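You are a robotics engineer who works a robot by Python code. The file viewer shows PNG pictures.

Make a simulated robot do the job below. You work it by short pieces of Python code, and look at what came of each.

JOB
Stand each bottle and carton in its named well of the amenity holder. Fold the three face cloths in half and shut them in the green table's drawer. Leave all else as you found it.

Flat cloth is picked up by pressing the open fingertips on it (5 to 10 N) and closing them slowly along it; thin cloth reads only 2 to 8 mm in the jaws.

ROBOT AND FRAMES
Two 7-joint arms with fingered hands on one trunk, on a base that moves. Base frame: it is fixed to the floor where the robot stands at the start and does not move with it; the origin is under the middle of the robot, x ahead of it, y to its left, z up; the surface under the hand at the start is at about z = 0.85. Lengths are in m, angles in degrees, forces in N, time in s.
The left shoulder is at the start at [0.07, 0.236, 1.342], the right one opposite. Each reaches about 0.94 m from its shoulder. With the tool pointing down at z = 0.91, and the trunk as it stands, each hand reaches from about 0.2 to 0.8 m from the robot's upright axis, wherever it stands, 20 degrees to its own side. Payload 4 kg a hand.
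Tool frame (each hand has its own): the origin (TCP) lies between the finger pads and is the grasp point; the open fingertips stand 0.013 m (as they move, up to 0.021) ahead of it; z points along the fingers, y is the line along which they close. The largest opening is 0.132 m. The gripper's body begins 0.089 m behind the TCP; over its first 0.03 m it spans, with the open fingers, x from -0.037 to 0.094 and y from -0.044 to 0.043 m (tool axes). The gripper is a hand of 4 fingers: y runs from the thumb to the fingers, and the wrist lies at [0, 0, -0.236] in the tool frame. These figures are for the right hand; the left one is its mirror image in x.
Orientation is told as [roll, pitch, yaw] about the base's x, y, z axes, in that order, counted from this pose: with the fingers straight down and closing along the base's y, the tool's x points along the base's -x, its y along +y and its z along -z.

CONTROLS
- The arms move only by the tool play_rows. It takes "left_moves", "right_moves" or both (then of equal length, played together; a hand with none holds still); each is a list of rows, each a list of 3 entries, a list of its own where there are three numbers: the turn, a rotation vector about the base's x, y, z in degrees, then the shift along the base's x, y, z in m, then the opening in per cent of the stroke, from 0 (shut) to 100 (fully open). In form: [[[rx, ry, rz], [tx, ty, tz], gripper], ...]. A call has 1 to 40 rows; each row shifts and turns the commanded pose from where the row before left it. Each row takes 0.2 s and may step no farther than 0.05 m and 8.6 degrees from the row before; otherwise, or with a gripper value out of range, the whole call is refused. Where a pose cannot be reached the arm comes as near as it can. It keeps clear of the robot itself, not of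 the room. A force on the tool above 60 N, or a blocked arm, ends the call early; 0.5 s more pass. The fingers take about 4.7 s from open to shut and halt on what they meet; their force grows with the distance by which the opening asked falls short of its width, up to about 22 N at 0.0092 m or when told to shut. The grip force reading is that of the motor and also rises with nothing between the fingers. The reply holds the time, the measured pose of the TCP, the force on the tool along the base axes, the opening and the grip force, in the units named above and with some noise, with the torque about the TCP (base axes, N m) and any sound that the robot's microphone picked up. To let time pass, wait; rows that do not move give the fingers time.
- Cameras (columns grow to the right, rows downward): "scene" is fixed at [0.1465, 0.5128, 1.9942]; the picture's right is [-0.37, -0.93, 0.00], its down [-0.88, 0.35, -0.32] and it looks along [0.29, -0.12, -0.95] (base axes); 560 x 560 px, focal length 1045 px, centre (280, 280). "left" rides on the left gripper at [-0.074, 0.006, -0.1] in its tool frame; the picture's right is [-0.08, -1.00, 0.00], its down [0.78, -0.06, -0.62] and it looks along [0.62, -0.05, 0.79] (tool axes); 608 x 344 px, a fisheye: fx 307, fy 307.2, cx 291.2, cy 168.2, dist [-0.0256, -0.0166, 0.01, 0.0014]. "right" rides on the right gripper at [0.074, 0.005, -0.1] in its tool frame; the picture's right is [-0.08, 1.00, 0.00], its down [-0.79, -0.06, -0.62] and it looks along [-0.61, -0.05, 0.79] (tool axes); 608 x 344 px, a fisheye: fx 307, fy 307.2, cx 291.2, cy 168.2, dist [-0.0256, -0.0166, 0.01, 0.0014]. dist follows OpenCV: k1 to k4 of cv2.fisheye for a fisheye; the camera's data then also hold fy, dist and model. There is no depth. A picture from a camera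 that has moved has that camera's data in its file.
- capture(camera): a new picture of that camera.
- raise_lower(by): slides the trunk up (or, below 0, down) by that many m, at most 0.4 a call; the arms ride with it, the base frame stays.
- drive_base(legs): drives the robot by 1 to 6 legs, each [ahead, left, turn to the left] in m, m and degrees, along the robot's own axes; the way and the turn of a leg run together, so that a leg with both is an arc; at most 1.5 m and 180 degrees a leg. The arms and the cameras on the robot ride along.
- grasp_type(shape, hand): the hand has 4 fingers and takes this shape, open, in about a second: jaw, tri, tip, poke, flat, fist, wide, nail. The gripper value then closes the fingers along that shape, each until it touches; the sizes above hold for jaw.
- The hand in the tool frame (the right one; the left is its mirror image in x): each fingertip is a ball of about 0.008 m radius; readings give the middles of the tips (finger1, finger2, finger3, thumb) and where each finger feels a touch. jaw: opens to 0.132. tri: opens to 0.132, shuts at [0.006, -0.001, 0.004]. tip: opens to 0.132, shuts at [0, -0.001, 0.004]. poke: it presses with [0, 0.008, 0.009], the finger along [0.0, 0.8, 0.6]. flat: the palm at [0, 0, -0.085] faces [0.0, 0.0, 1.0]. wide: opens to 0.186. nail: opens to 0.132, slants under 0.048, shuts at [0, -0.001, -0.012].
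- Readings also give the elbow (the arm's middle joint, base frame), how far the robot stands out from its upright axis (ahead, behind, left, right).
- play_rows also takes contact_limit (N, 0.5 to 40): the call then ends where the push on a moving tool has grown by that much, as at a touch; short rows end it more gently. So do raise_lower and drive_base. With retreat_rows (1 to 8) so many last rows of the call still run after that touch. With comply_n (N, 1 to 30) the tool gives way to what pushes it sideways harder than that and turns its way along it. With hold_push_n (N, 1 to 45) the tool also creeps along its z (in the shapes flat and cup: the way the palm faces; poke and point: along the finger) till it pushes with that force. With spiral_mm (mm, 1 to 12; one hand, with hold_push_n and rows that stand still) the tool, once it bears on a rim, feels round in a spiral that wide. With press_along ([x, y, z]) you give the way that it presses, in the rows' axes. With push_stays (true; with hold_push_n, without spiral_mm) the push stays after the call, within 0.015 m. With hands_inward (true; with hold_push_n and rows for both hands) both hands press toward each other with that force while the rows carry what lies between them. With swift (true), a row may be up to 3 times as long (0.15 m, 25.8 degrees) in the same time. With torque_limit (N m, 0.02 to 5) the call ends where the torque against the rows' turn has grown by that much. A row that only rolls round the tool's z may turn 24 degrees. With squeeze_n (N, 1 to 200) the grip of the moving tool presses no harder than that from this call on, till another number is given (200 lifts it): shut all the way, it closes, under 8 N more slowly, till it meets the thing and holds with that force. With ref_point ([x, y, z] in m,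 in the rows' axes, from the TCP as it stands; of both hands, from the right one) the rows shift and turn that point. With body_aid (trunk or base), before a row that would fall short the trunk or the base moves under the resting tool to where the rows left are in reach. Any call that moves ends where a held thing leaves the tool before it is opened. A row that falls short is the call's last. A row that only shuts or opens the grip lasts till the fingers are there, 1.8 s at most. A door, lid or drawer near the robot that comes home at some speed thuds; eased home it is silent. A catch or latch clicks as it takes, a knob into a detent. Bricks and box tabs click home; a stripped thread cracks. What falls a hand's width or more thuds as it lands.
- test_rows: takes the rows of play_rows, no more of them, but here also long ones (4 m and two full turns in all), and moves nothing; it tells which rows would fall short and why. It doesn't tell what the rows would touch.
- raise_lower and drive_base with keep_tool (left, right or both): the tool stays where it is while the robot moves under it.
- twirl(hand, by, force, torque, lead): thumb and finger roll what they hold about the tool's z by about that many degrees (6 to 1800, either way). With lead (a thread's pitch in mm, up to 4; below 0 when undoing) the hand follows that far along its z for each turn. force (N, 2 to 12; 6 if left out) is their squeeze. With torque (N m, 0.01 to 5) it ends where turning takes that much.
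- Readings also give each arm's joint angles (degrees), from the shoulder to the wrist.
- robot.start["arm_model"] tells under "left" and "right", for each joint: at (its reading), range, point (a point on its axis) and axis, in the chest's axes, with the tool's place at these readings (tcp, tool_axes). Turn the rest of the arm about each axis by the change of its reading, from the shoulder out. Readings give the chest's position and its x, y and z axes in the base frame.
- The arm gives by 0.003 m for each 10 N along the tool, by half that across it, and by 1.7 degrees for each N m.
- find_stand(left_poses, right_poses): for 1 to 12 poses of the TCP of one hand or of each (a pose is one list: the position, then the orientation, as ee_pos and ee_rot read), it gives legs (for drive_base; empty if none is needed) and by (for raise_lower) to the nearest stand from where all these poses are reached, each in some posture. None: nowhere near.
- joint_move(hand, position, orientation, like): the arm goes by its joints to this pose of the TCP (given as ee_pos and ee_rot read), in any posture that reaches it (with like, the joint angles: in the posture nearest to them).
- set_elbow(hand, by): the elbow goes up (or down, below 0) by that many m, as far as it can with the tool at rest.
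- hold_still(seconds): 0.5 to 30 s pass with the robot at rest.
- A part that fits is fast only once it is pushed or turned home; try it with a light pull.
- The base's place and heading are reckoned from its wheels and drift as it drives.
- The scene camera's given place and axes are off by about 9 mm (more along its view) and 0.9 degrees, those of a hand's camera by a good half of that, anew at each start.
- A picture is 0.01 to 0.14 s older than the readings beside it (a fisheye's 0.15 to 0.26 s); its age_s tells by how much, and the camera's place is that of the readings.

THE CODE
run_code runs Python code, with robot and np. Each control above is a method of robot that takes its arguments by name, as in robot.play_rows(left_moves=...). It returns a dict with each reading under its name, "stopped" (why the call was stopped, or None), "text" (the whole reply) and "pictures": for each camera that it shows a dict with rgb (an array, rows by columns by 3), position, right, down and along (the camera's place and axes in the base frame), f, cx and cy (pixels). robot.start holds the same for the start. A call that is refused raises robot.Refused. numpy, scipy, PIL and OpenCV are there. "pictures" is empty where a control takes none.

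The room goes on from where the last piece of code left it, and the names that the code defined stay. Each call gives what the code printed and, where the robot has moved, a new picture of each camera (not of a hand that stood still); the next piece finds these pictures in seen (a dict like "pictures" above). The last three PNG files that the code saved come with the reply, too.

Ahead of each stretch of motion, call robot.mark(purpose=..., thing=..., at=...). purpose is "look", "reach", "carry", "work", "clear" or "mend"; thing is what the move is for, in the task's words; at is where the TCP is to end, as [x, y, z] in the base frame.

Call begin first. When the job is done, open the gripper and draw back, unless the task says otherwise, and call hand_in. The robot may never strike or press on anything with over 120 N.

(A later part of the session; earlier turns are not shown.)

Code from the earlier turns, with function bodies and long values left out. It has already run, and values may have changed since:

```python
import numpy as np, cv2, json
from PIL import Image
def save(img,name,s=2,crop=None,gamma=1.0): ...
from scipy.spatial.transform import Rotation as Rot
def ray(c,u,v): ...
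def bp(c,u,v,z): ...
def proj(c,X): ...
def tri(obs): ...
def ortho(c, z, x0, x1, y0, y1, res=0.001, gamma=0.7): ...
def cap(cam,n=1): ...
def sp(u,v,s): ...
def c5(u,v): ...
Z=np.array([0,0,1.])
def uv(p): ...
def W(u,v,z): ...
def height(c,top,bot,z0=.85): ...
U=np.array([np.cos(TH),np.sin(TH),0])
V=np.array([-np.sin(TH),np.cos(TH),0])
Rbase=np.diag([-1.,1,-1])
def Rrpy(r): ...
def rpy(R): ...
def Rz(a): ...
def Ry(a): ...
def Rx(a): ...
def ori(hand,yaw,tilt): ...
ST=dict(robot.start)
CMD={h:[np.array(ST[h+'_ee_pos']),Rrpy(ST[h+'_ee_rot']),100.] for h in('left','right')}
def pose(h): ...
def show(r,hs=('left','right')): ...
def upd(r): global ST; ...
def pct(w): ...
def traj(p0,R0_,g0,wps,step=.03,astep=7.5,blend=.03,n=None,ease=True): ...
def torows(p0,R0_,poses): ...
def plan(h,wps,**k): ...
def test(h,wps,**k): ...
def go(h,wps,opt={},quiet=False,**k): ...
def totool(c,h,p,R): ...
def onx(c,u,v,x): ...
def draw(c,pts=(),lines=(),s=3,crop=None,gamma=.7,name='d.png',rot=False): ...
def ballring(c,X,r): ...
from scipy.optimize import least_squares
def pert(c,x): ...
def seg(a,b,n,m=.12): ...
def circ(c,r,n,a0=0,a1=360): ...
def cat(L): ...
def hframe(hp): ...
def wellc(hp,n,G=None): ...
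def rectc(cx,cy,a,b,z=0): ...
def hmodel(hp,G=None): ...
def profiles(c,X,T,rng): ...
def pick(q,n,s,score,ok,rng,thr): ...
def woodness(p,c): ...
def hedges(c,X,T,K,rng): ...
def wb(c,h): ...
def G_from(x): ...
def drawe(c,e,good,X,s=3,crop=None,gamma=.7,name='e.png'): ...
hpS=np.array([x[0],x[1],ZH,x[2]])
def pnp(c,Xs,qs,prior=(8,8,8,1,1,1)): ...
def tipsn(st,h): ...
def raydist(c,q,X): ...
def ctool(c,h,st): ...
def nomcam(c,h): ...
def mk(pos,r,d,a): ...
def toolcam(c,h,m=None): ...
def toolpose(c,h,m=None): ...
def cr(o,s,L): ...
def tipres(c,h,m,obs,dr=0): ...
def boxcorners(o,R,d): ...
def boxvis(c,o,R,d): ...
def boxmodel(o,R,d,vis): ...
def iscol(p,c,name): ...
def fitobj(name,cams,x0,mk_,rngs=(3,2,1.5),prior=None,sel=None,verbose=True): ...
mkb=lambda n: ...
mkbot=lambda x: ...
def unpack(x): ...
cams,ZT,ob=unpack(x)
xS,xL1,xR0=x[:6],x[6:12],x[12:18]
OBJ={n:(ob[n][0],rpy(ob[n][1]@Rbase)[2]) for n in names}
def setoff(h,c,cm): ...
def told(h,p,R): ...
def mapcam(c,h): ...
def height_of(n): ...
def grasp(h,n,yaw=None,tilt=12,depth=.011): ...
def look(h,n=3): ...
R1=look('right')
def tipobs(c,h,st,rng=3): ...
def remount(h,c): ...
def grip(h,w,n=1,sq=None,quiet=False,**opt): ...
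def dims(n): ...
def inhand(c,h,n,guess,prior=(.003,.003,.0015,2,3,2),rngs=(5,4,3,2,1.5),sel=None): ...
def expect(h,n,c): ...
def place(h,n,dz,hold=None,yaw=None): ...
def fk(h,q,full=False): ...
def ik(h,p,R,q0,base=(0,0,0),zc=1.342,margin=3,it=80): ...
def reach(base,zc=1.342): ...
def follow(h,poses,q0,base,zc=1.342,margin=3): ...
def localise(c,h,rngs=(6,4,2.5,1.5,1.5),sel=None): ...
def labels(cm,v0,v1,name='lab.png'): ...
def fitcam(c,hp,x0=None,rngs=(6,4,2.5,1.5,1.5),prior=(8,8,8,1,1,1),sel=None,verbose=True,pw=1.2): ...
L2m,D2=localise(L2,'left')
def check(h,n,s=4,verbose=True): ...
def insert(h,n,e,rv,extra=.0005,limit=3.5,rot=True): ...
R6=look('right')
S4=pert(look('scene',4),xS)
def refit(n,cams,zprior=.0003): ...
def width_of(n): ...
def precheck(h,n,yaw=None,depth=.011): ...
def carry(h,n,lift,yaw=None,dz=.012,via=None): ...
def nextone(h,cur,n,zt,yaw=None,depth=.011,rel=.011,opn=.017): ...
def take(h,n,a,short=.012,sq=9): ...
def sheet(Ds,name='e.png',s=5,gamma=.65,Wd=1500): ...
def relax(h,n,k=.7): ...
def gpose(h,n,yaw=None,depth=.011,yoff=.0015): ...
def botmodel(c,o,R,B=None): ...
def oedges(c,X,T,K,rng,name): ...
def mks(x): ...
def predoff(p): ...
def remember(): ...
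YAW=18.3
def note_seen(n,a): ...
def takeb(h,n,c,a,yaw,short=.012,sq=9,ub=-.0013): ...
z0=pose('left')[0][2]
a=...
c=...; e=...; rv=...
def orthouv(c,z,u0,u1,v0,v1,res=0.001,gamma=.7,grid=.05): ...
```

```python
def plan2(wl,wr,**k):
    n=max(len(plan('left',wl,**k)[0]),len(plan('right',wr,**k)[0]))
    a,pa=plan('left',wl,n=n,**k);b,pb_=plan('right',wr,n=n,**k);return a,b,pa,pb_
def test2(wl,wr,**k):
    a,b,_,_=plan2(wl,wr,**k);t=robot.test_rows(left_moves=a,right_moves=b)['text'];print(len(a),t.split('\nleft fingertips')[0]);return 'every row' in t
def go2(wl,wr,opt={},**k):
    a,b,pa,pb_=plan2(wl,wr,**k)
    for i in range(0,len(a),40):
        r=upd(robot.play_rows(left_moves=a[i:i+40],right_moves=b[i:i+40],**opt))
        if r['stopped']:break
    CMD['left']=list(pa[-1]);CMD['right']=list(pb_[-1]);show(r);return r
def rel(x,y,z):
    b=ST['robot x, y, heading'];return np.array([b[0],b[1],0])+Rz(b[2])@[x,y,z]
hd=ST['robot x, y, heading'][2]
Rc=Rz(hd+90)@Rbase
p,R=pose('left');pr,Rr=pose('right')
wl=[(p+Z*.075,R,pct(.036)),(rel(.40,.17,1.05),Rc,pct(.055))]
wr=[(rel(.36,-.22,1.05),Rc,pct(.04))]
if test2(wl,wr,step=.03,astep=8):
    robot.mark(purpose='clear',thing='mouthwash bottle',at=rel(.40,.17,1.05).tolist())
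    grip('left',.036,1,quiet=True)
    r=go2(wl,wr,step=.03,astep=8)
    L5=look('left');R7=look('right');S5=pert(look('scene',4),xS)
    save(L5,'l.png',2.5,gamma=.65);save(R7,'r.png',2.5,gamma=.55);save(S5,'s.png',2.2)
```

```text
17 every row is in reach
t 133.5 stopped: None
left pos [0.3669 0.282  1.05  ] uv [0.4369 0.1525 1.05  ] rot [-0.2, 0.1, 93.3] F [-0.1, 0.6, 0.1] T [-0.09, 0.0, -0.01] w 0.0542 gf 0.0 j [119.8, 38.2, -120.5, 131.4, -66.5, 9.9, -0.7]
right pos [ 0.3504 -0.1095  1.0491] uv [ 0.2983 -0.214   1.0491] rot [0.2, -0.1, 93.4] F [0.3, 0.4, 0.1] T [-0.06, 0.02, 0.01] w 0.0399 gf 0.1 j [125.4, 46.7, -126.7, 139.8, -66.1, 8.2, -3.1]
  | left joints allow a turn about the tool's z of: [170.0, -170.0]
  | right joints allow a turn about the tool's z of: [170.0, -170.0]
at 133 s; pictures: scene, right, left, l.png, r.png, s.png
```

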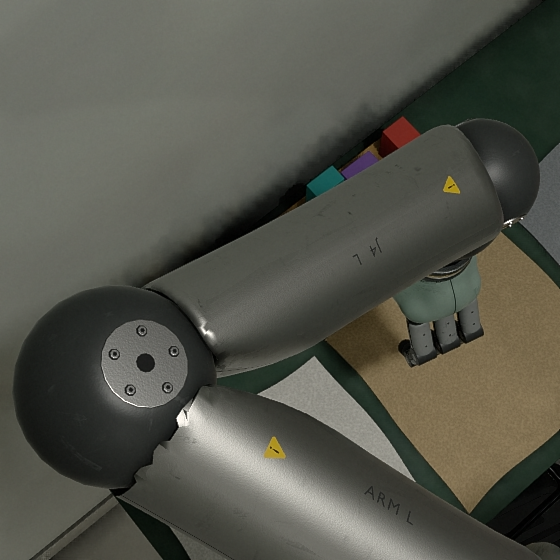

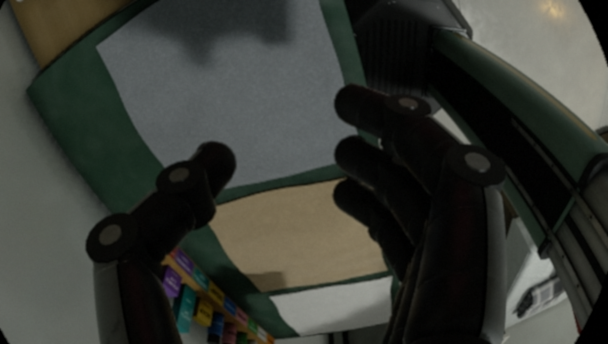

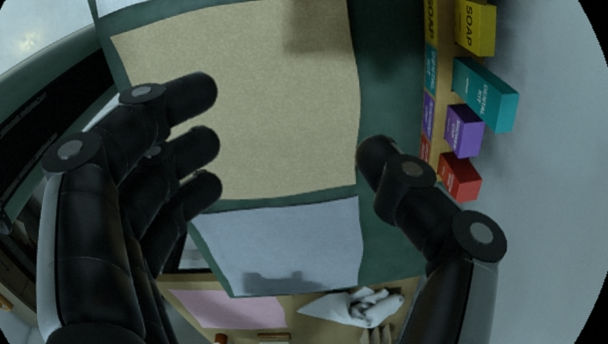

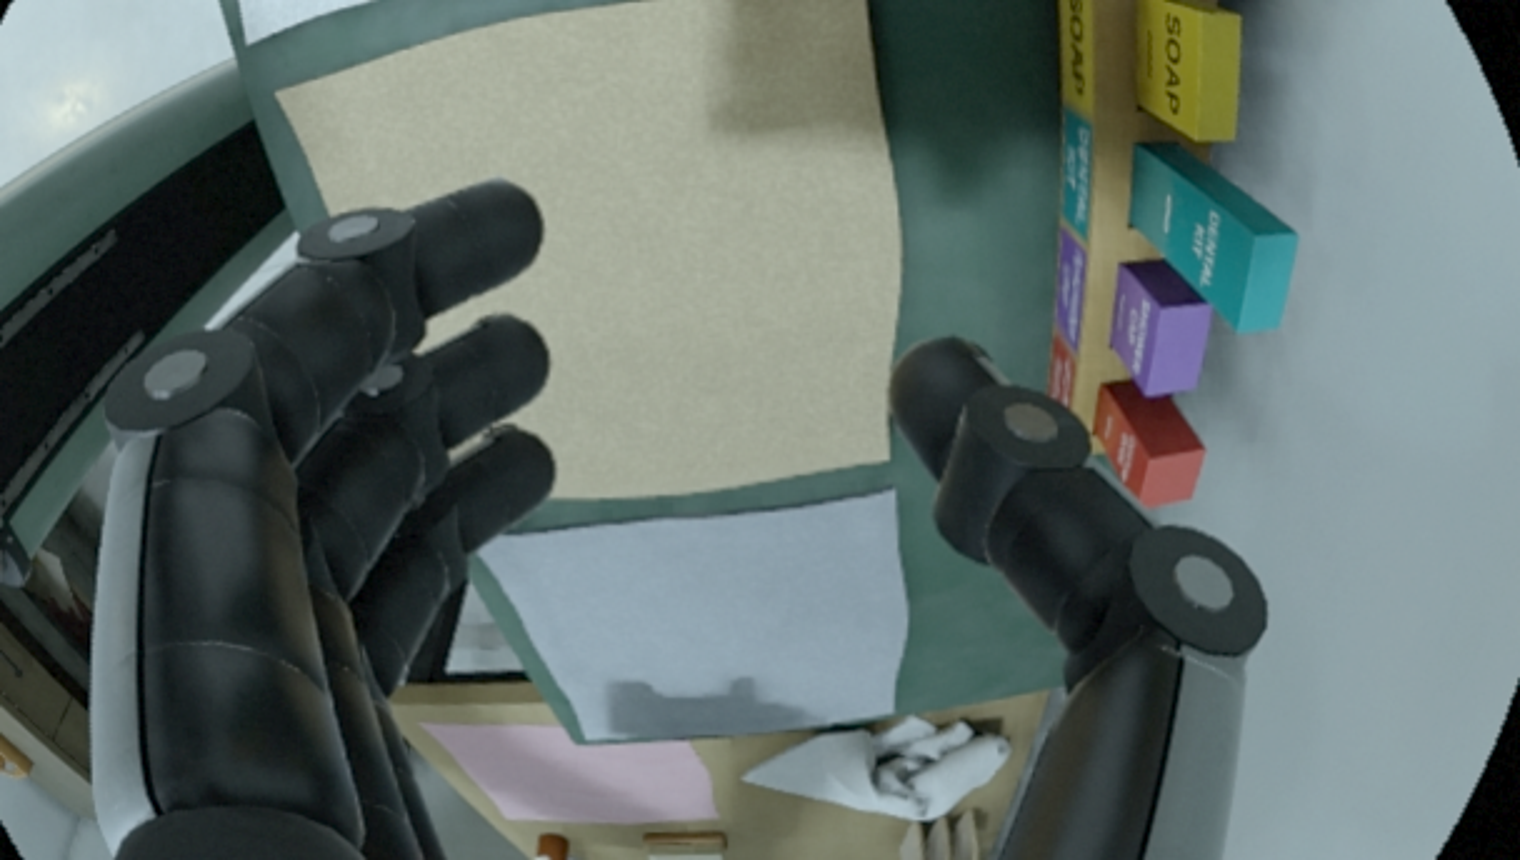

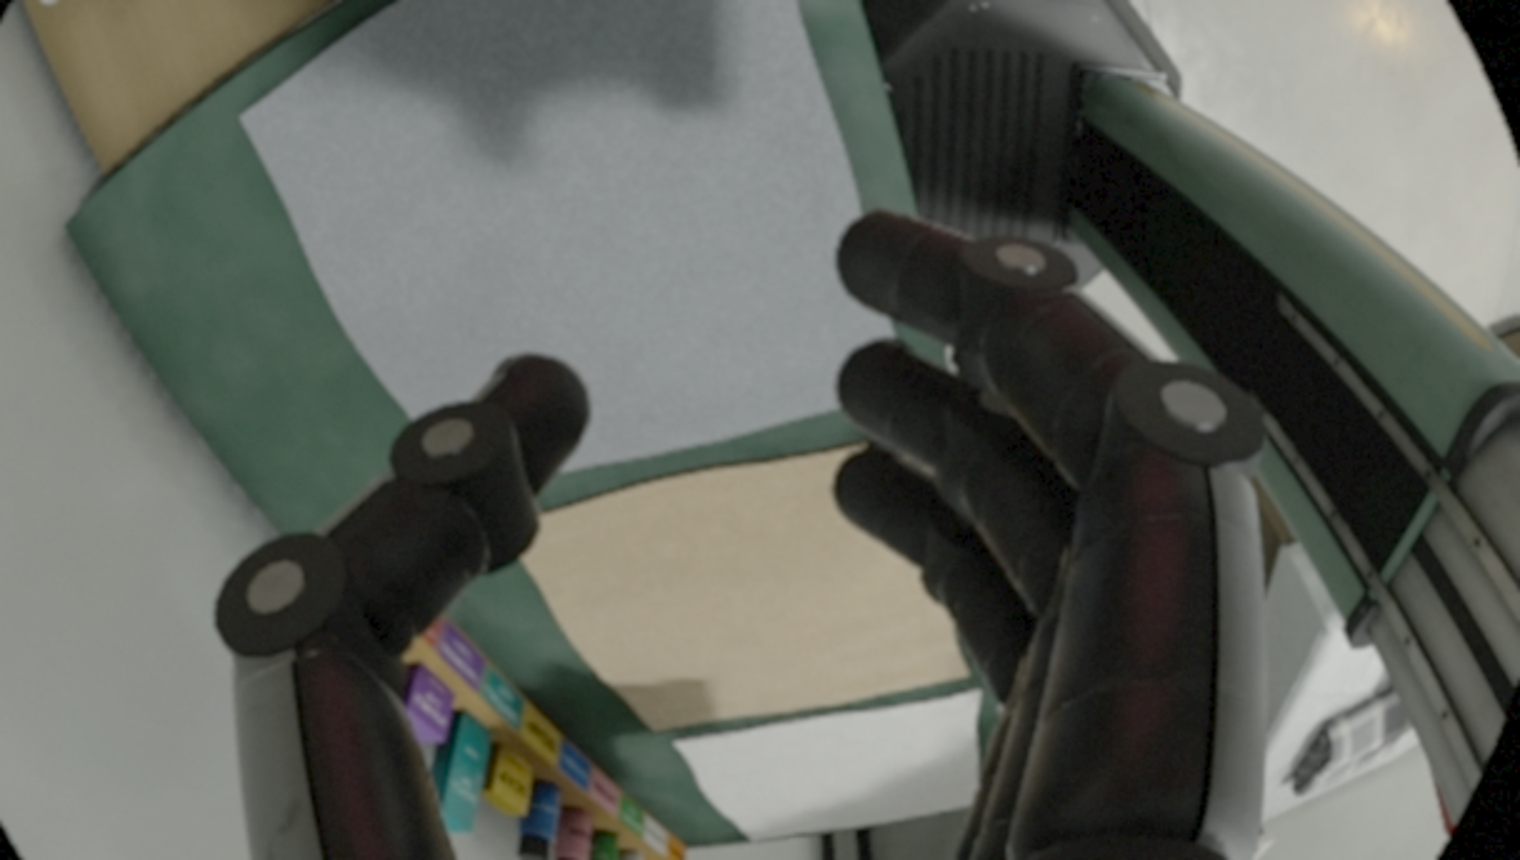

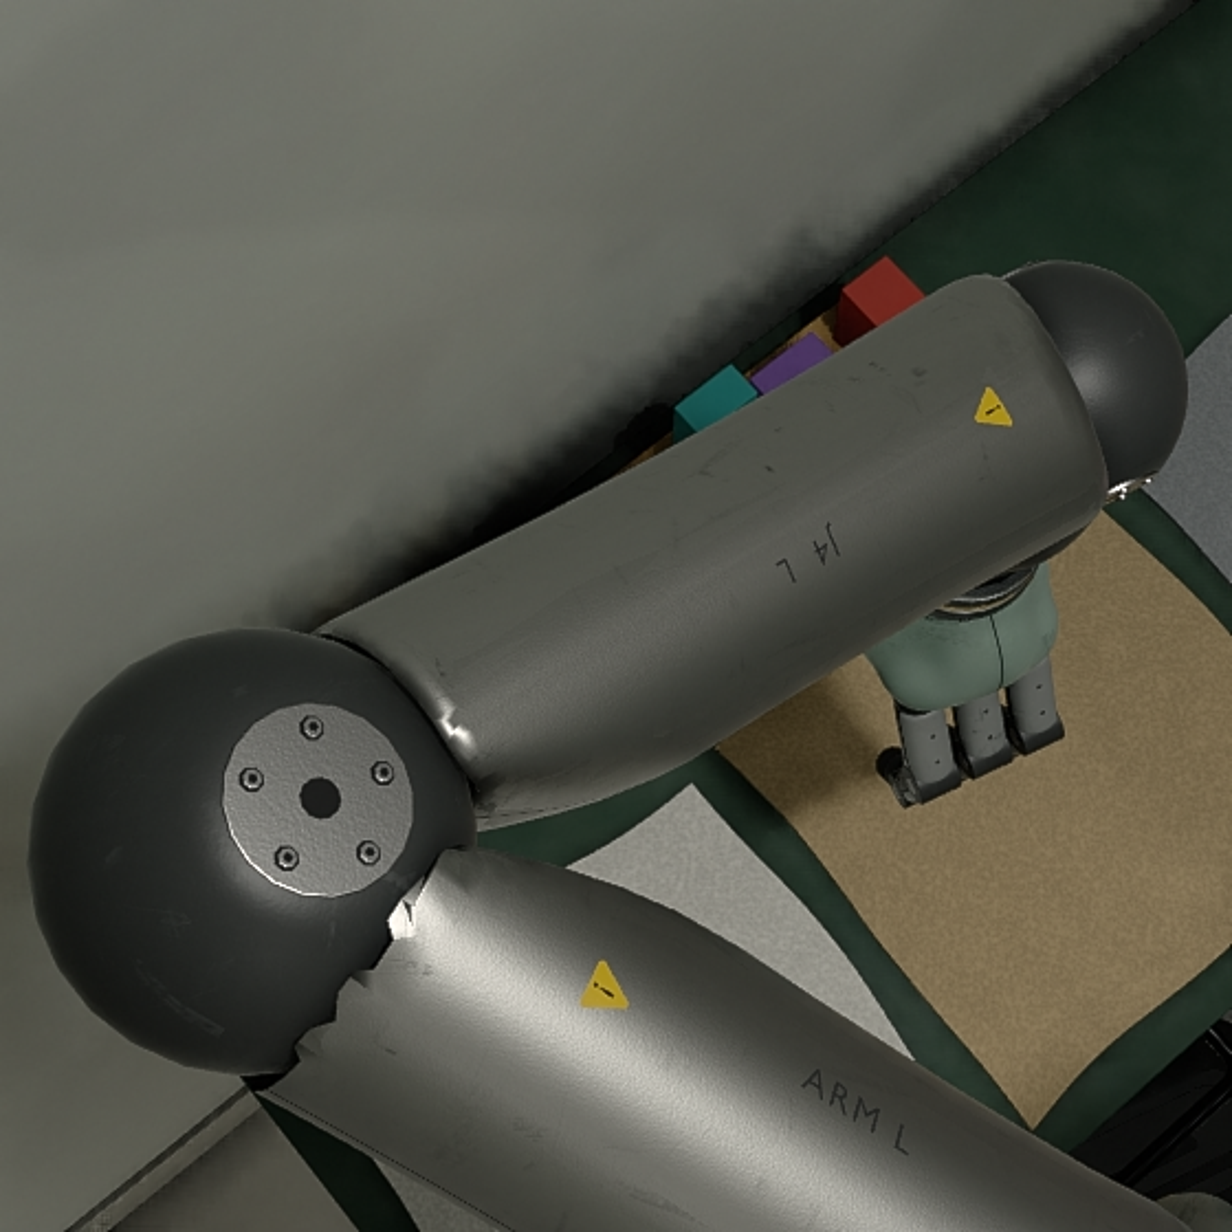

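```python
L5m=mapcam(L5,'left');R7m=mapcam(R7,'right');R6m=mapcam(R6,'right')
a=orthouv(L5m,0,-1.6,.8,-1.3,1.5,.004,.6,.25);b=orthouv(R7m,0,-1.6,.8,-1.3,1.5,.004,.5,.25)
c_=orthouv(L2m,0,-1.6,.8,-1.3,1.5,.004,.6,.25);d=orthouv(mapcam(R1,'right'),0,-1.6,.8,-1.3,1.5,.004,.5,.25)
Image.fromarray(np.vstack([np.hstack([a,b]),np.hstack([c_,d])])).save('o1.png')
# wooden table and the robot's column
print('pink corner',tri([(L5m,*sp(716,819,2.5)),(R6m,*sp(189,224,2.5))]))
X,_=tri([(L5m,*sp(692,741,2.5)),(R6m,*sp(542,162,2.5))]);print(uv(X),_)
print('wood front-left corner',uv(bp(L5m,*sp(388,697,2.5),X[2])),'leg',uv(bp(L5m,*sp(430,680,2.5),X[2]-.03)))
for q in[(1083,110),(1070,200),(1178,85),(1110,0),(1160,70)]: print(q,[uv(bp(R7m,*sp(*q,2.5),z))[:2] for z in(.2,.3)])
print(uv(rel(0,0,0)))
```

```text
pink corner (array([ 0.4844, -0.4794,  0.7981]), [array([2.3879, 0.7814]), array([ 1.0901, -4.5457])])
[ 0.3223 -0.3632  0.8176] [array([-1.758 , -0.2848]), array([-0.6544,  3.1291])]
wood front-left corner [ 0.0674 -0.2696  0.8176] leg [ 0.0964 -0.2863  0.7876]
(1083, 110) [array([-0.0879,  0.0659]), array([-0.0493,  0.0292])]
(1070, 200) [array([-0.0494,  0.1936]), array([-0.0148,  0.1434])]
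(1178, 85) [array([-0.2443,  0.0543]), array([-0.1892,  0.0188])]
(1110, 0) [array([-0.1558, -0.0797]), array([-0.1101, -0.101 ])]
(1160, 70) [array([-0.2171,  0.0284]), array([-0.1648, -0.0044])]
[0.0069 0.0918 0.    ]
at 133 s; pictures: o1.png
```

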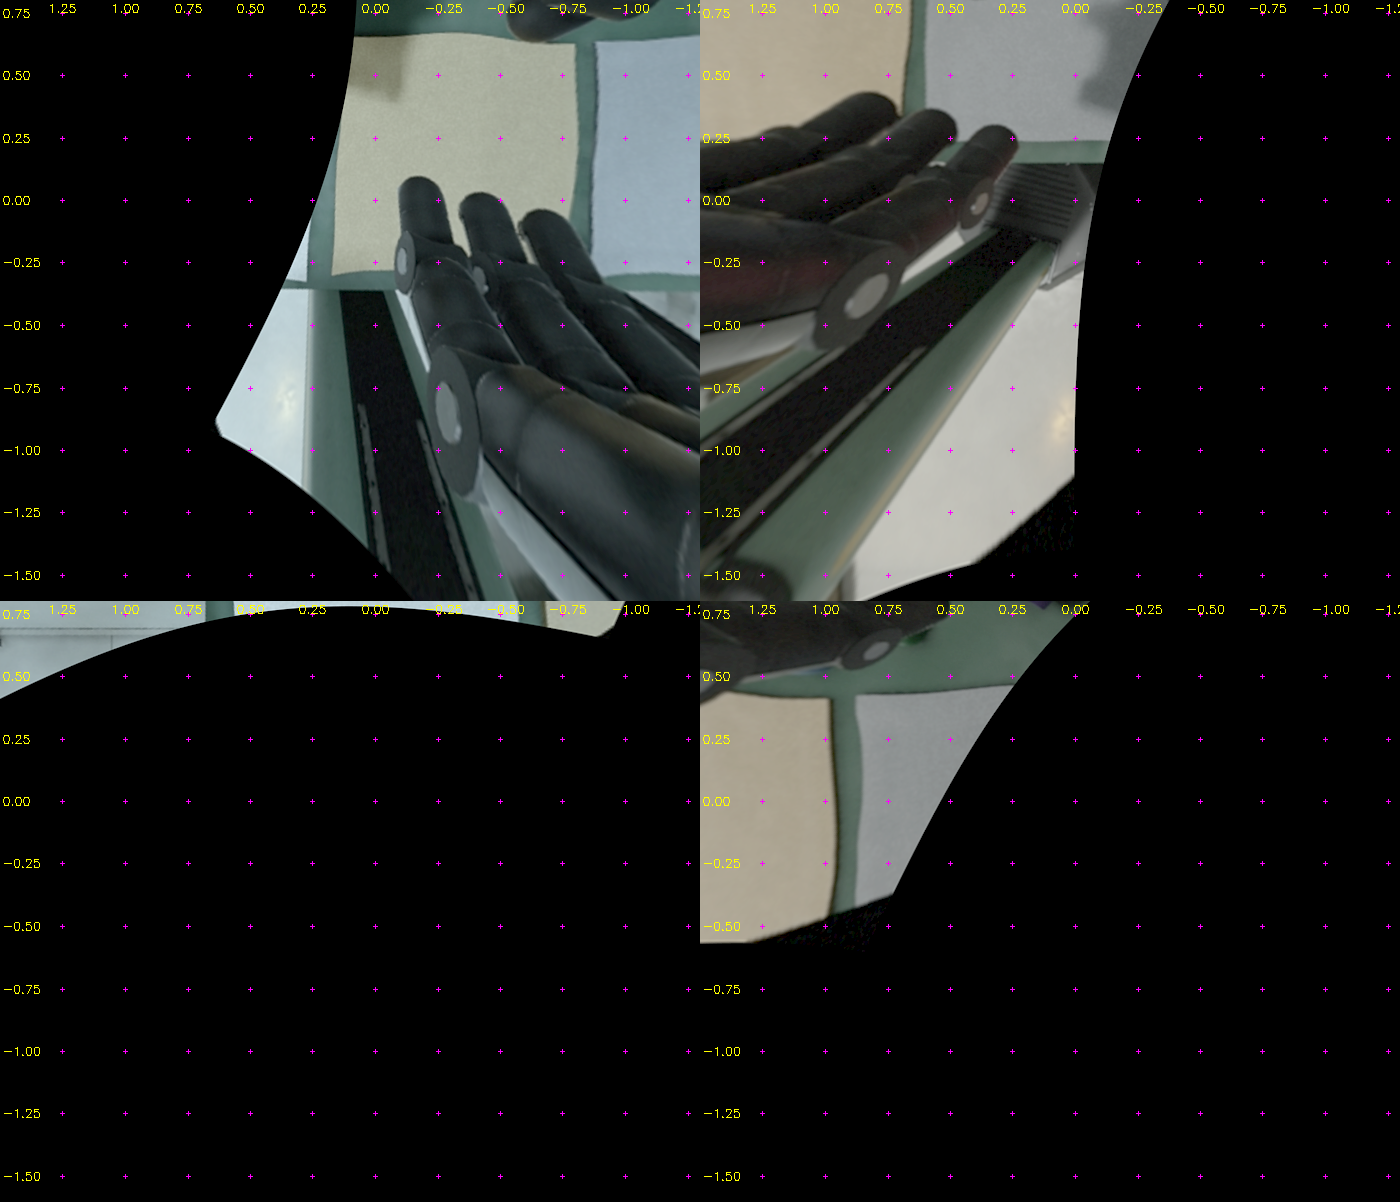

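```python
Rc=Rz(18.3+90)@Rbase
def Rhandle(t): return Rz(18.3)@Ry(-t)@Rz(90)@Rbase
print(Rhandle(50)[:,2]@U,Rhandle(50)[:,1]@Z)
for bu,bv in[(-.22,.35),(-.25,.35),(-.25,.30),(-.3,.35)]:
  for t in(45,60):
    b=(*W(bu,bv,0)[:2],18.3)
    p0=W(bu+.36,bv-.22,1.05)
    ps=traj(p0,Rc,0,[(W(.14,.146,.82),Rhandle(t)),(W(.206,.146,.765),Rhandle(t))])
    Q,e=follow('right',ps,ST['right_joint angles'],b)
    ps=traj(W(.206,.146,.765),Rhandle(t),0,[(W(-.04,.146,.765),Rhandle(t))])
    Q2,e2=follow('right',ps,Q[-1],b)
    print(bu,bv,t,round(e*1000),Q[-1].round(),round(e2*1000),Q2[-1].round())
```

```text
0.766044443118978 -0.766044443118978
-0.22 0.35 45 72 [  71.   14. -144.  109.  -59.  -78.   20.] 86 [  43.   24. -144.  117.  -57. -112.   16.]
-0.22 0.35 60 28 [  57.   14. -144.   96.  -81. -102.   45.] 77 [  42.   19. -144.  108.  -51. -112.   14.]
-0.25 0.35 45 9 [  55.   42. -133.  106.   40.  -60.  -94.] 0 [ -10.   46.  -96.  114.   81.  -30. -154.]
-0.25 0.35 60 26 [  60.   12. -144.   95.  -81.  -98.   45.] 62 [  44.   20. -144.  108.  -53. -112.   16.]
-0.25 0.3 45 10 [  62.   31. -140.  105.   32.  -69.  -78.] 0 [ -15.   38.  -90.  112.   81.  -29. -162.]
-0.25 0.3 60 36 [  58.    4. -144.   90.  -81.  -93.   55.] 54 [  43.   14. -144.  107.  -44. -112.    7.]
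-0.3 0.35 45 1 [  61.   41. -131.  102.   22.  -58.  -79.] 0 [   3.   47. -104.  114.   81.  -38. -150.]
-0.3 0.35 60 157 [  60.    8. -144.   89.  -81.  -95.   58.] 83 [  47.   20. -144.  108.  -56. -112.   19.]
at 133 s; pictures: none, as the robot has not moved
```

```python
for bu,bv in[(-.23,.35),(-.27,.35)]:
  for t in(45,60):
   for flip in(0,180):
    b=(*W(bu,bv,0)[:2],18.3);Rh_=Rhandle(t)@Rz(flip)
    for j7 in(-120,0,120):
        q,e=ik('right',W(.206,.146,.765),Rh_,[30,25,-30,60,0,0,j7],b,it=200)
        if e<.001:break
    ps=traj(W(.206,.146,.765),Rh_,0,[(W(-.04,.146,.765),Rh_)])
    Q2,e2=follow('right',ps,q,b)
    el=[fk('right',x,True)[2][3].round(2) for x in(q,Q2[-1])]
    print(bu,bv,t,flip,round(e*1000),q.round(),round(e2*1000),Q2[-1].round(),el)
```

```text
-0.23 0.35 45 0 0 [ -13.   37.  -46.  109.   32.  -42. -150.] 0 [ -41.   41.  -59.  116.   60.  -17. -161.] [array([ 0.02, -0.43, -0.29]), array([-0.1 , -0.44, -0.22])]
-0.23 0.35 45 180 0 [-30. -20.  10. 110.  -5. -34. -19.] 19 [-63. -20.  13. 116. -20.  -8. -12.] [array([-0.07, -0.12, -0.3 ]), array([-0.21, -0.13, -0.18])]
-0.23 0.35 60 0 0 [ -19.   31.  -45.  101.   41.  -19. -156.] 0 [ -45.   34.  -54.  103.   60.    5. -157.] [array([-0.01, -0.4 , -0.3 ]), array([-0.13, -0.41, -0.23])]
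-0.23 0.35 60 180 0 [-33. -13.   7. 103.  -8. -10. -12.] 4 [-63. -20.  15. 106. -25.  16. -16.] [array([-0.09, -0.16, -0.3 ]), array([-0.21, -0.13, -0.18])]
-0.27 0.35 45 0 0 [  -7.   36.  -46.  105.   26.  -44. -145.] 0 [ -35.   42.  -59.  116.   58.  -23. -160.] [array([ 0.05, -0.42, -0.3 ]), array([-0.08, -0.45, -0.24])]
-0.27 0.35 45 180 0 [-23. -20.  10. 106.  -3. -37. -21.] 0 [-62. -20.   9. 119. -15. -13. -13.] [array([-0.03, -0.12, -0.31]), array([-0.21, -0.12, -0.18])]
-0.27 0.35 60 0 0 [ -13.   30.  -45.   98.   38.  -21. -154.] 0 [ -40.   35.  -54.  105.   59.    0. -158.] [array([ 0.02, -0.39, -0.31]), array([-0.11, -0.41, -0.24])]
-0.27 0.35 60 180 0 [-27. -15.   9. 100.  -9. -13. -14.] 0 [-61. -16.  10. 108. -17.  12. -12.] [array([-0.06, -0.15, -0.31]), array([-0.21, -0.15, -0.19])]
at 133 s; pictures: none, as the robot has not moved
```

```python
def drive_to(u,v,hdg=18.3,**k):
    b=ST['robot x, y, heading'];d=Rz(b[2]).T@(W(u,v,0)-[b[0],b[1],0])
    r=upd(robot.drive_base(legs=[[float(d[0]),float(d[1]),float(hdg-b[2])]],**k));show(r)
    b=r['robot x, y, heading'];print('base uv',uv([b[0],b[1],0]),b[2],r['stands out']);return r
robot.mark(purpose='reach',thing="green table's drawer handle",at=W(.2,.14,.765).tolist())
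r=drive_to(-.25,.36,18.0)
L6=look('left');R8=look('right');S6=pert(look('scene',4),xS)
save(L6,'l.png',2.5,gamma=.65);save(R8,'r.png',2.5,gamma=.55);save(S6,'s.png',2.2)
```

```text
t 136.5 stopped: None
left pos [-0.0484  0.5017  1.0498] uv [0.1116 0.4915 1.0498] rot [-0.1, 0.0, 107.8] F [0.0, 0.3, 0.1] T [-0.04, 0.0, 0.0] w 0.0542 gf 0.1 j [119.8, 38.2, -120.6, 131.2, -66.6, 9.9, -0.8]
right pos [0.0325 0.1186 1.0497] uv [0.0681 0.1024 1.0497] rot [0.1, -0.1, 107.7] F [-0.1, 0.3, -0.2] T [-0.04, -0.01, 0.01] w 0.0399 gf 0.1 j [125.4, 46.6, -126.6, 139.7, -66.1, 8.3, -2.9]
base uv [-0.2928  0.3209  0.    ] 17.5 [0.48, 0.29, 0.51, 0.55]
at 136 s; pictures: scene, right, left, l.png, r.png, s.png
```

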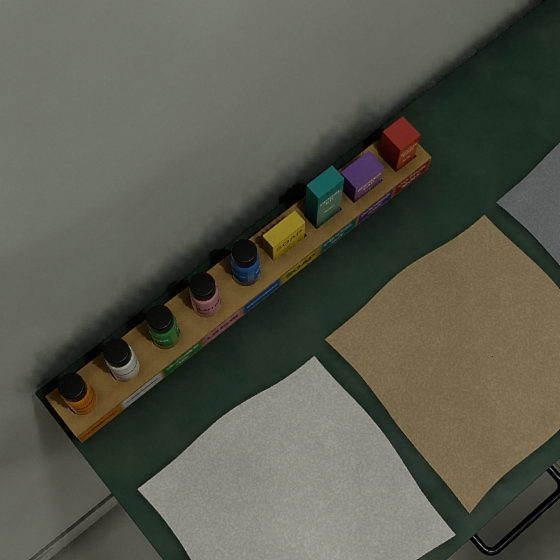

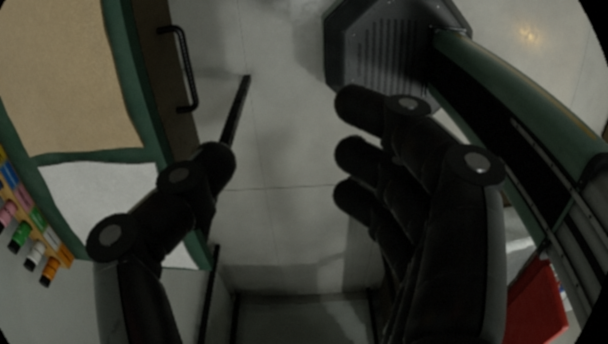

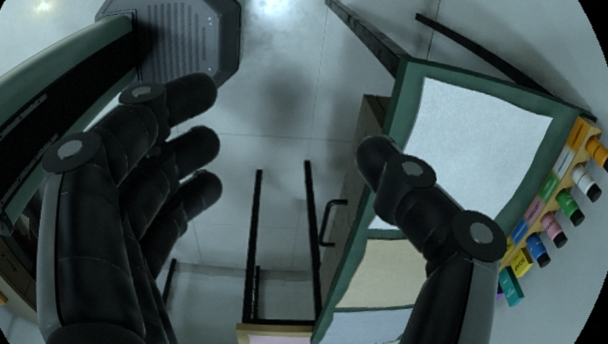

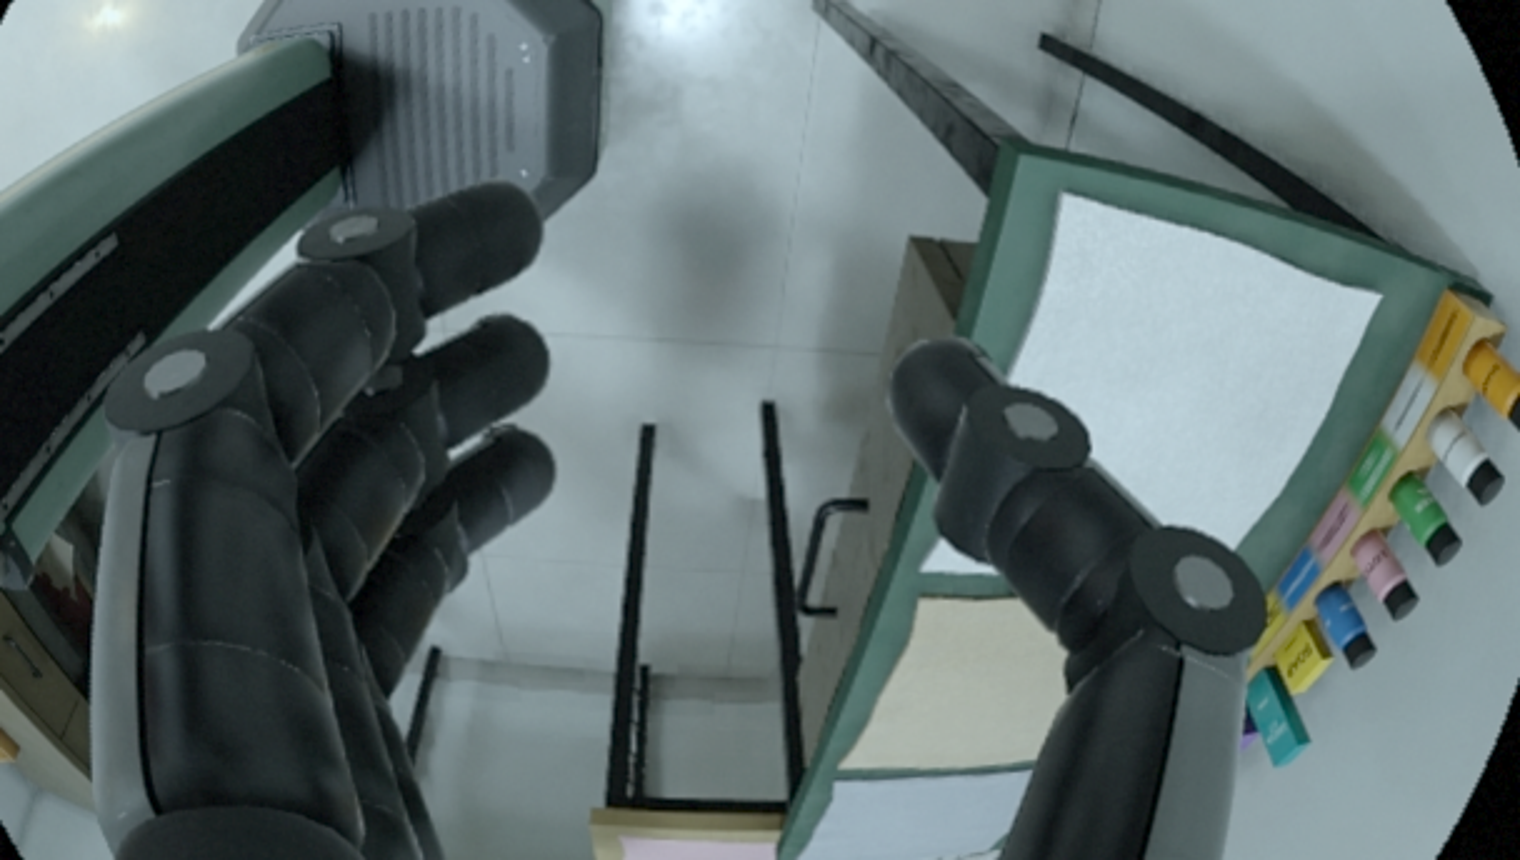

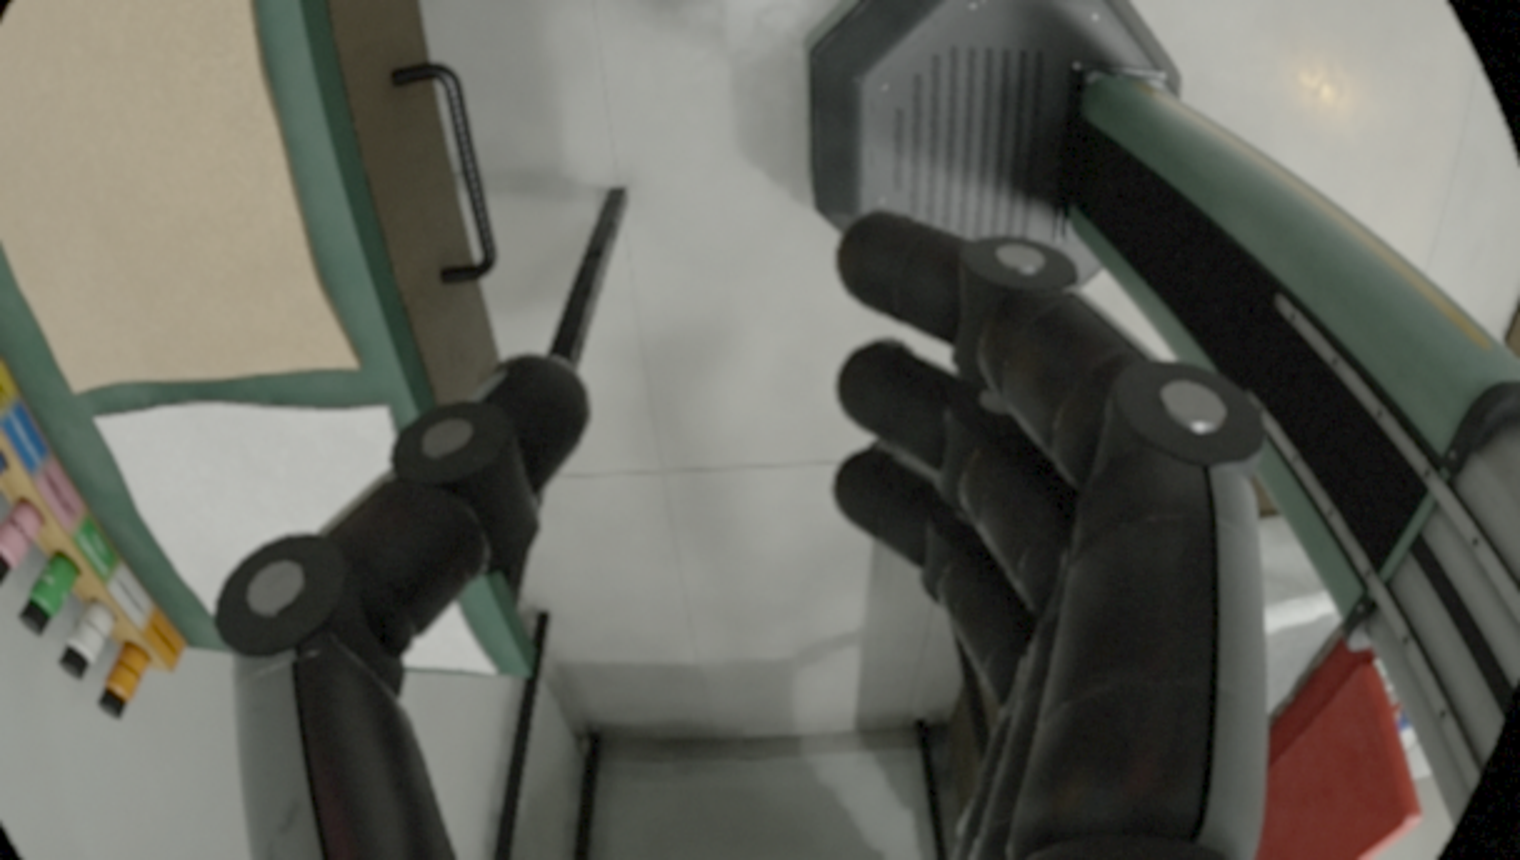

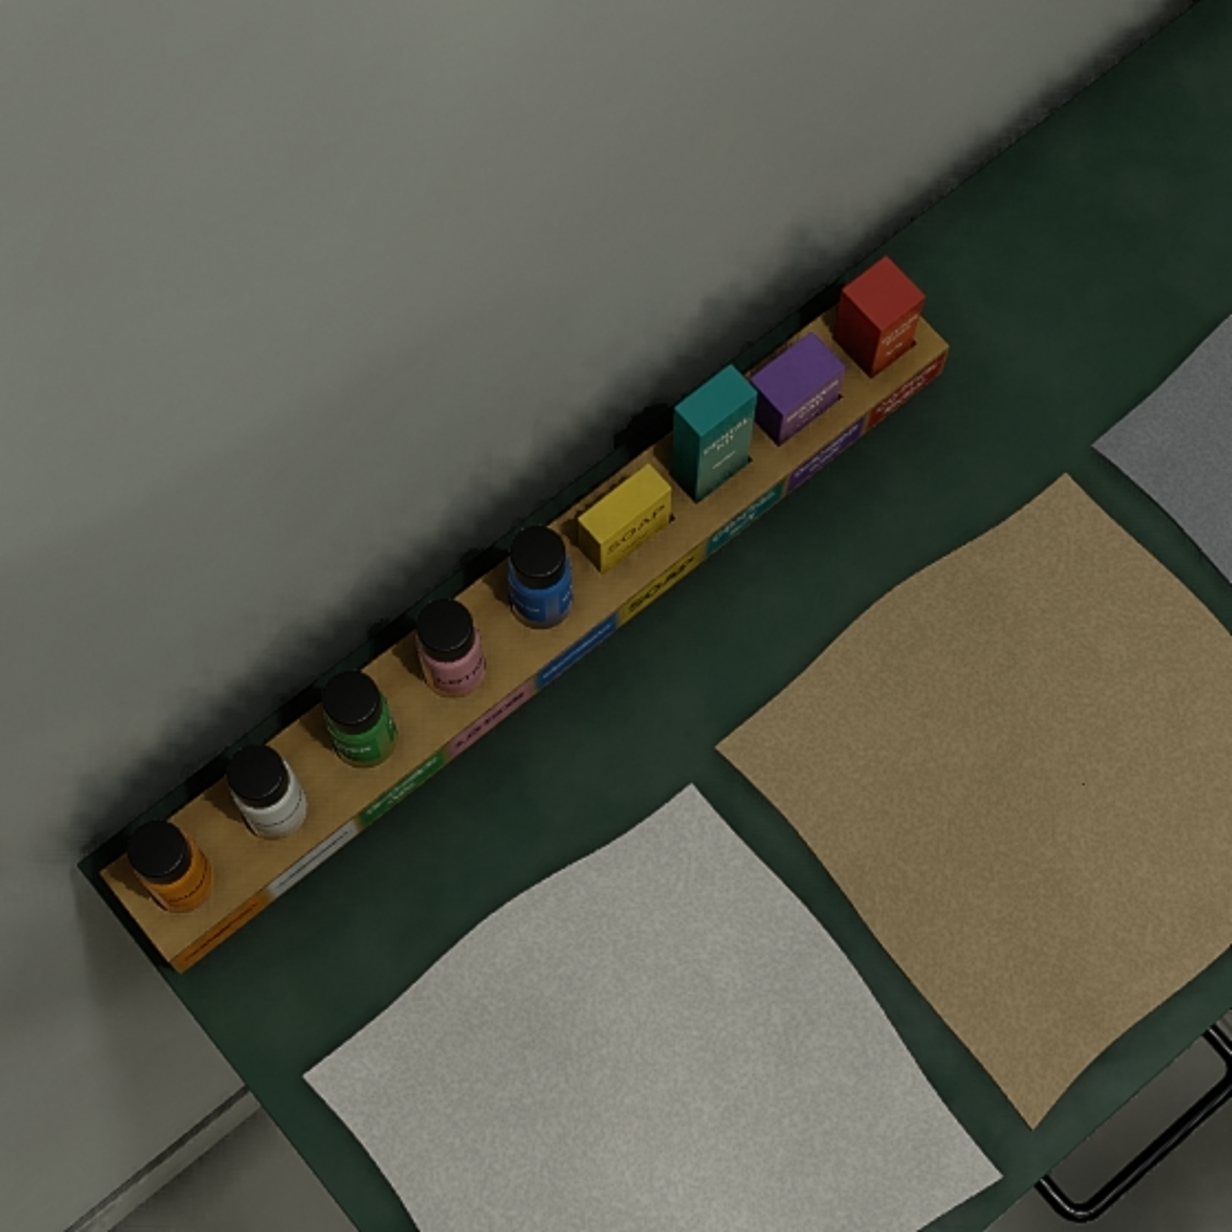

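```python
ZC=ZT+.003
LM={k:bp(S6,*sp(*q,2.2),ZC) for k,q in dict(wFR=(693,784),wFL=(303,1076),wNR=(1002,1177),tFL=(716,747),tFR=(1066,473),tNL=(1032,1130),gFL=(1092,446)).items()}
LM['tabBL']=bp(S6,*sp(79,864,2.2),ZT)
for k in LM: print(k,uv(LM[k]))
def reloc(c,h,obs,s=2.5,extra=None):
    """base drift: shift in the plane, heading and a little of the rest"""
    c0=mapcam(c,h);b=ST['robot x, y, heading'];B=np.array([b[0],b[1],c0['position'][2]])
    def mv(x):
        Q=Rot.from_rotvec(np.radians(x[3:6])).as_matrix();c1=dict(c0);c1['position']=c0['position']+x[:3]*1e-3
        for k in('right','down','along'):c1[k]=Q@c0[k]
        return c1
    Xs=np.array([LM[k] if isinstance(k,str) else k for k,q in obs]);qs=np.array([sp(*q,s) for k,q in obs])
    r=least_squares(lambda x:np.r_[(proj(mv(x),Xs)-qs).ravel()/.5,x/[15,15,2,.25,.25,1.5]],np.zeros(6));print(r.x.round(2),(r.fun[:-6]*.5).round(1))
    cm=mv(r.x);setoff(h,c,cm);return cm
L6m=reloc(L6,'left',[('wFL',(1383,294)),('wNR',(919,573)),('tNL',(919,596)),('tabBL',(1491,297))])
R8m=reloc(R8,'right',[('tNL',(360,368)),('tFL',(74,395)),('wFR',(94,416)),('wNR',(391,405))])
for n,a,b in[('post R end',(835,611),(394,77)),('post L end',(866,505),(444,275)),('corner R',(803,608),(447,73)),('corner L',(826,508),(487,266)),('white NL',(1062,191),(493,673)),('table FL',(1019,152),(527,676))]:
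    X,res=tri([(L6m,*sp(*a,2.5)),(R8m,*sp(*b,2.5))]);print(n,uv(X),np.round(res,1).ravel())
def onu(c,q,u,s=2.5):
    d=ray(c,*sp(*q,s));p=c['position'];return uv(p+d*(u-p@U)/(d@U))
for u in(.245,.25):
    print('drawer front bottom-left',onu(L6m,(908,237),u),'bottom edge',onu(R8m,(418,0),u),onu(R8m,(500,365),u),onu(L6m,(803,735),u))
print('table lower edge',onu(R8m,(330,0),.241),onu(R8m,(435,400),.241))
print('wood table corner',tri([(L6m,*sp(591,810,2.5)),(L5m,*sp(388,697,2.5))]), 'leg foot',uv(bp(L6m,*sp(648,425,2.5),0)),uv(bp(L6m,*sp(768,402,2.5),0)))
print('tan NR',uv(bp(L6m,*sp(838,768,2.5),ZC)),'grey NL',uv(bp(L6m,*sp(833,782,2.5),ZC)))
save(L6,'l.png',6,crop=(290,80,420,344),gamma=.5)
```

```text
wFR [0.4963 0.2265 0.8565]
wFL [0.507  0.4679 0.8565]
wNR [0.2527 0.2393 0.8565]
tFL [0.5035 0.2048 0.8565]
tFR [ 0.4983 -0.0367  0.8565]
tNL [0.2596 0.213  0.8565]
gFL [ 0.5007 -0.0581  0.8565]
tabBL [0.664  0.4902 0.8535]
[-10.1   -5.65   0.38  -0.01  -0.35   0.32] [-1.1 -0.7  0.2 -0.9  0.   1.   1.1  0.7]
left told [0.1109 0.4912 1.0505] map-told [-2.2468 10.0602  3.3927] [ 0.3286 -0.7916  0.8448]
[-7.31  5.56 -1.17 -0.04  0.28 -0.5 ] [ 0.4 -0.8  0.3 -1.   0.2  0.9 -0.7  0.9]
right told [0.0664 0.1014 1.0493] map-told [ 3.04    9.5894 -0.4785] [-0.0783 -0.1104 -0.1495]
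post R end [0.2401 0.09   0.7698] [ 0.4  0.2  0.7 -0.2]
post L end [0.24   0.21   0.7701] [ 0.6  0.2  0.8 -0.2]
corner R [0.2116 0.0944 0.77  ] [-0.3 -0.1 -0.4  0.1]
corner L [0.2116 0.2072 0.7716] [ 0.6  0.2  0.8 -0.2]
white NL [0.2663 0.4779 0.8542] [ 2.7  1.2  1.7 -0.6]
table FL [0.2444 0.4902 0.848 ] [ 3.1  1.2  1.9 -0.6]
drawer front bottom-left [0.245  0.3838 0.7029] bottom edge [0.245  0.0542 0.7088] [0.245  0.3079 0.7179] [ 0.245  -0.1078  0.7757]
drawer front bottom-left [0.25   0.3773 0.6873] bottom edge [0.25   0.0547 0.6971] [0.25   0.3152 0.7064] [ 0.25   -0.1315  0.7627]
table lower edge [0.241  0.0379 0.8207] [0.241  0.2565 0.8285]
wood table corner (array([ 0.1232, -0.307 ,  0.7758]), [array([-0.1868,  0.4627]), array([ 0.193 , -0.5874])]) leg foot [ 0.054  -0.3355  0.    ] [ 0.2756 -0.2653  0.    ]
tan NR [ 0.2551 -0.0233  0.8565] grey NL [ 0.2566 -0.0525  0.8565]
at 136 s; pictures: l.png
```

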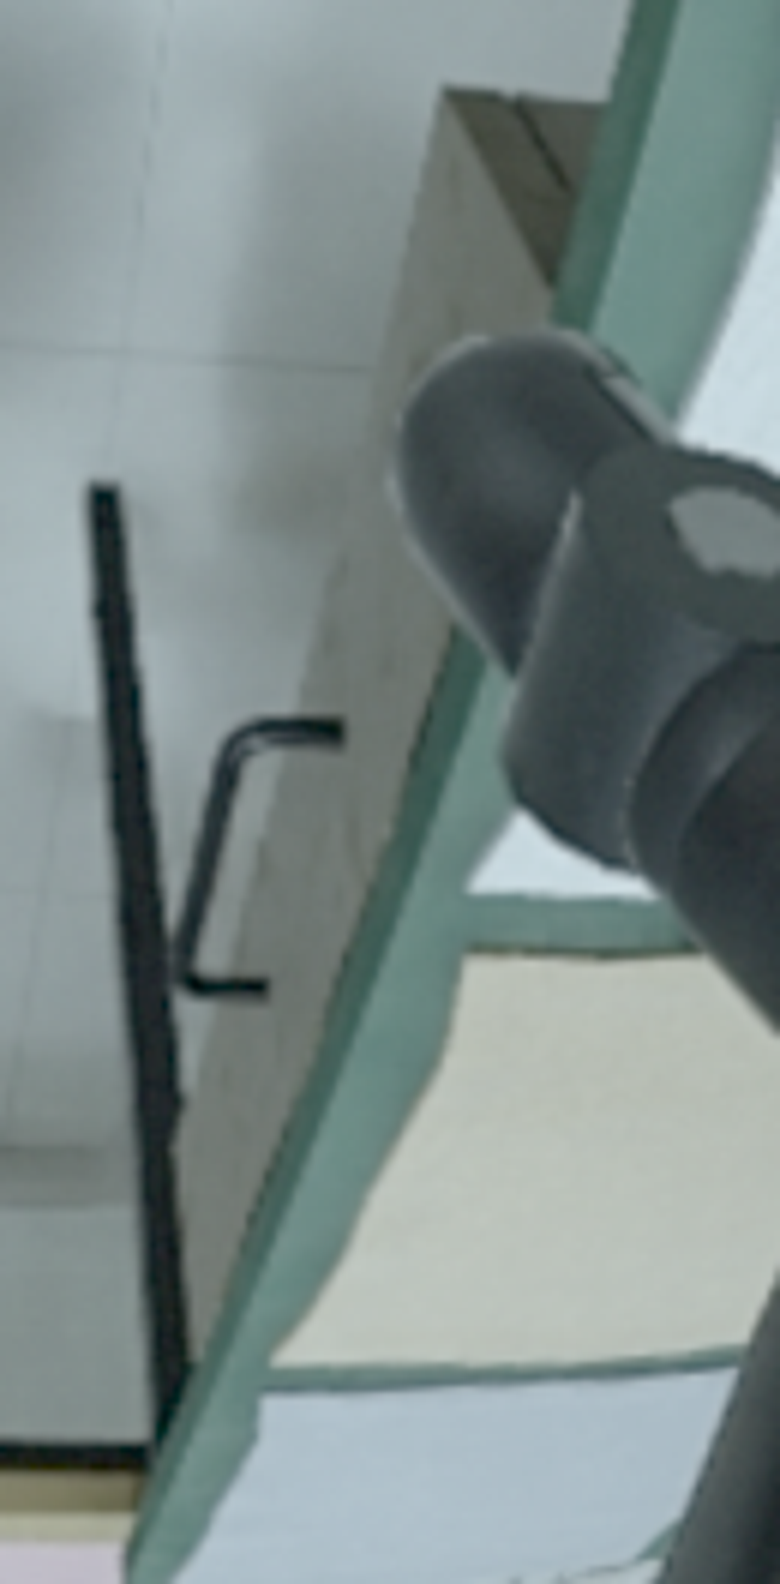

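```python
HB=W(.209,.150,.770)
for flip in(0,180):
  for t in(50,70):
    Rh_=Rhandle(t)@Rz(flip);pg,Rg=told('right',HB+Rh_[:,2]*.003,Rh_)
    wp=[(pg-Rg[:,2]*.07,Rg),(pg,Rg),(pg-U*.25,Rg)]
    if flip: wp=[(W(.08,.12,.93),Rot.from_rotvec(Rot.from_matrix(Rg@pose('right')[1].T).as_rotvec()*.5).as_matrix()@pose('right')[1])]+wp
    rows,_=plan('right',wp,step=.04,astep=8.4,blend=0,ease=False)
    print(flip,t,len(rows),robot.test_rows(right_moves=rows)['text'].split('\nright fingertips')[0])
```

```text
0 50 15 every row is in reach
0 70 17 right hand would fall short: row 6, 10, 15, 16, 17 (row 6: joint 3 at its end (1 is at the shoulder); short by 0.027 m and 7.0 degrees; another posture of the arm reaches the last pose; with body_aid the robot looks for a place from which the rows are in reach)
180 50 30 every row is in reach
180 70 30 every row is in reach
at 136 s; pictures: scene
```

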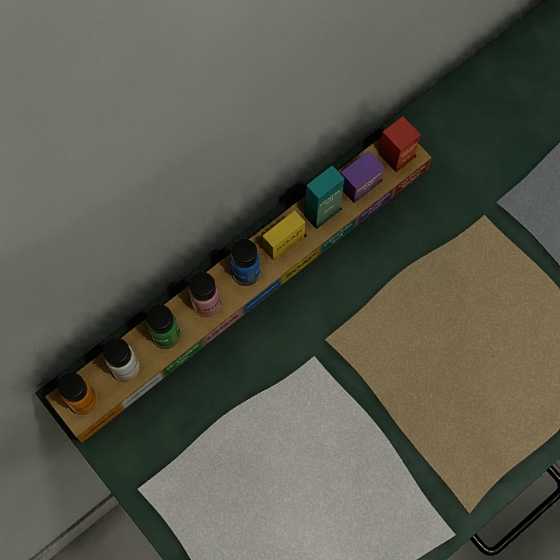

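```python
Rh_=Rhandle(52);pg,Rg=told('right',HB,Rh_)
wp=[(pg-Rg[:,2]*.075-U*.015,Rg,pct(.034)),(pg-Rg[:,2]*.03,Rg)]
rows,_=plan('right',wp+[(pg,Rg),(pg-U*.28,Rg)],step=.03,astep=7,blend=0)
t=robot.test_rows(right_moves=rows)['text'];print(t.split('\nright fingertips')[0])
if 'every row' in t:
    robot.mark(purpose='reach',thing="green table's drawer handle",at=pg.tolist())
    r=go('right',wp,step=.03,astep=7)
    R9=look('right');c=mapcam(R9,'right')
    hl=[np.linspace(W(.24,.09,.77),W(.209,.09,.77),5),np.linspace(W(.209,.09,.77),W(.209,.21,.77),15),np.linspace(W(.209,.21,.77),W(.24,.21,.77),5),np.linspace(W(.24,-.09,.82),W(.24,.39,.82),30),np.linspace(W(.24,-.3,ZT),W(.24,.49,ZT),30)]
    draw(c,lines=hl,s=2.5,gamma=.5);print(uv(r['right_elbow']))
```

```text
right hand would fall short: row 7 (row 7: joint 3 at its end (1 is at the shoulder); short by 0.004 m and 1.0 degrees; another posture of the arm reaches the last pose; with body_aid the robot looks for a place from which the rows are in reach)
at 136 s; pictures: scene
```

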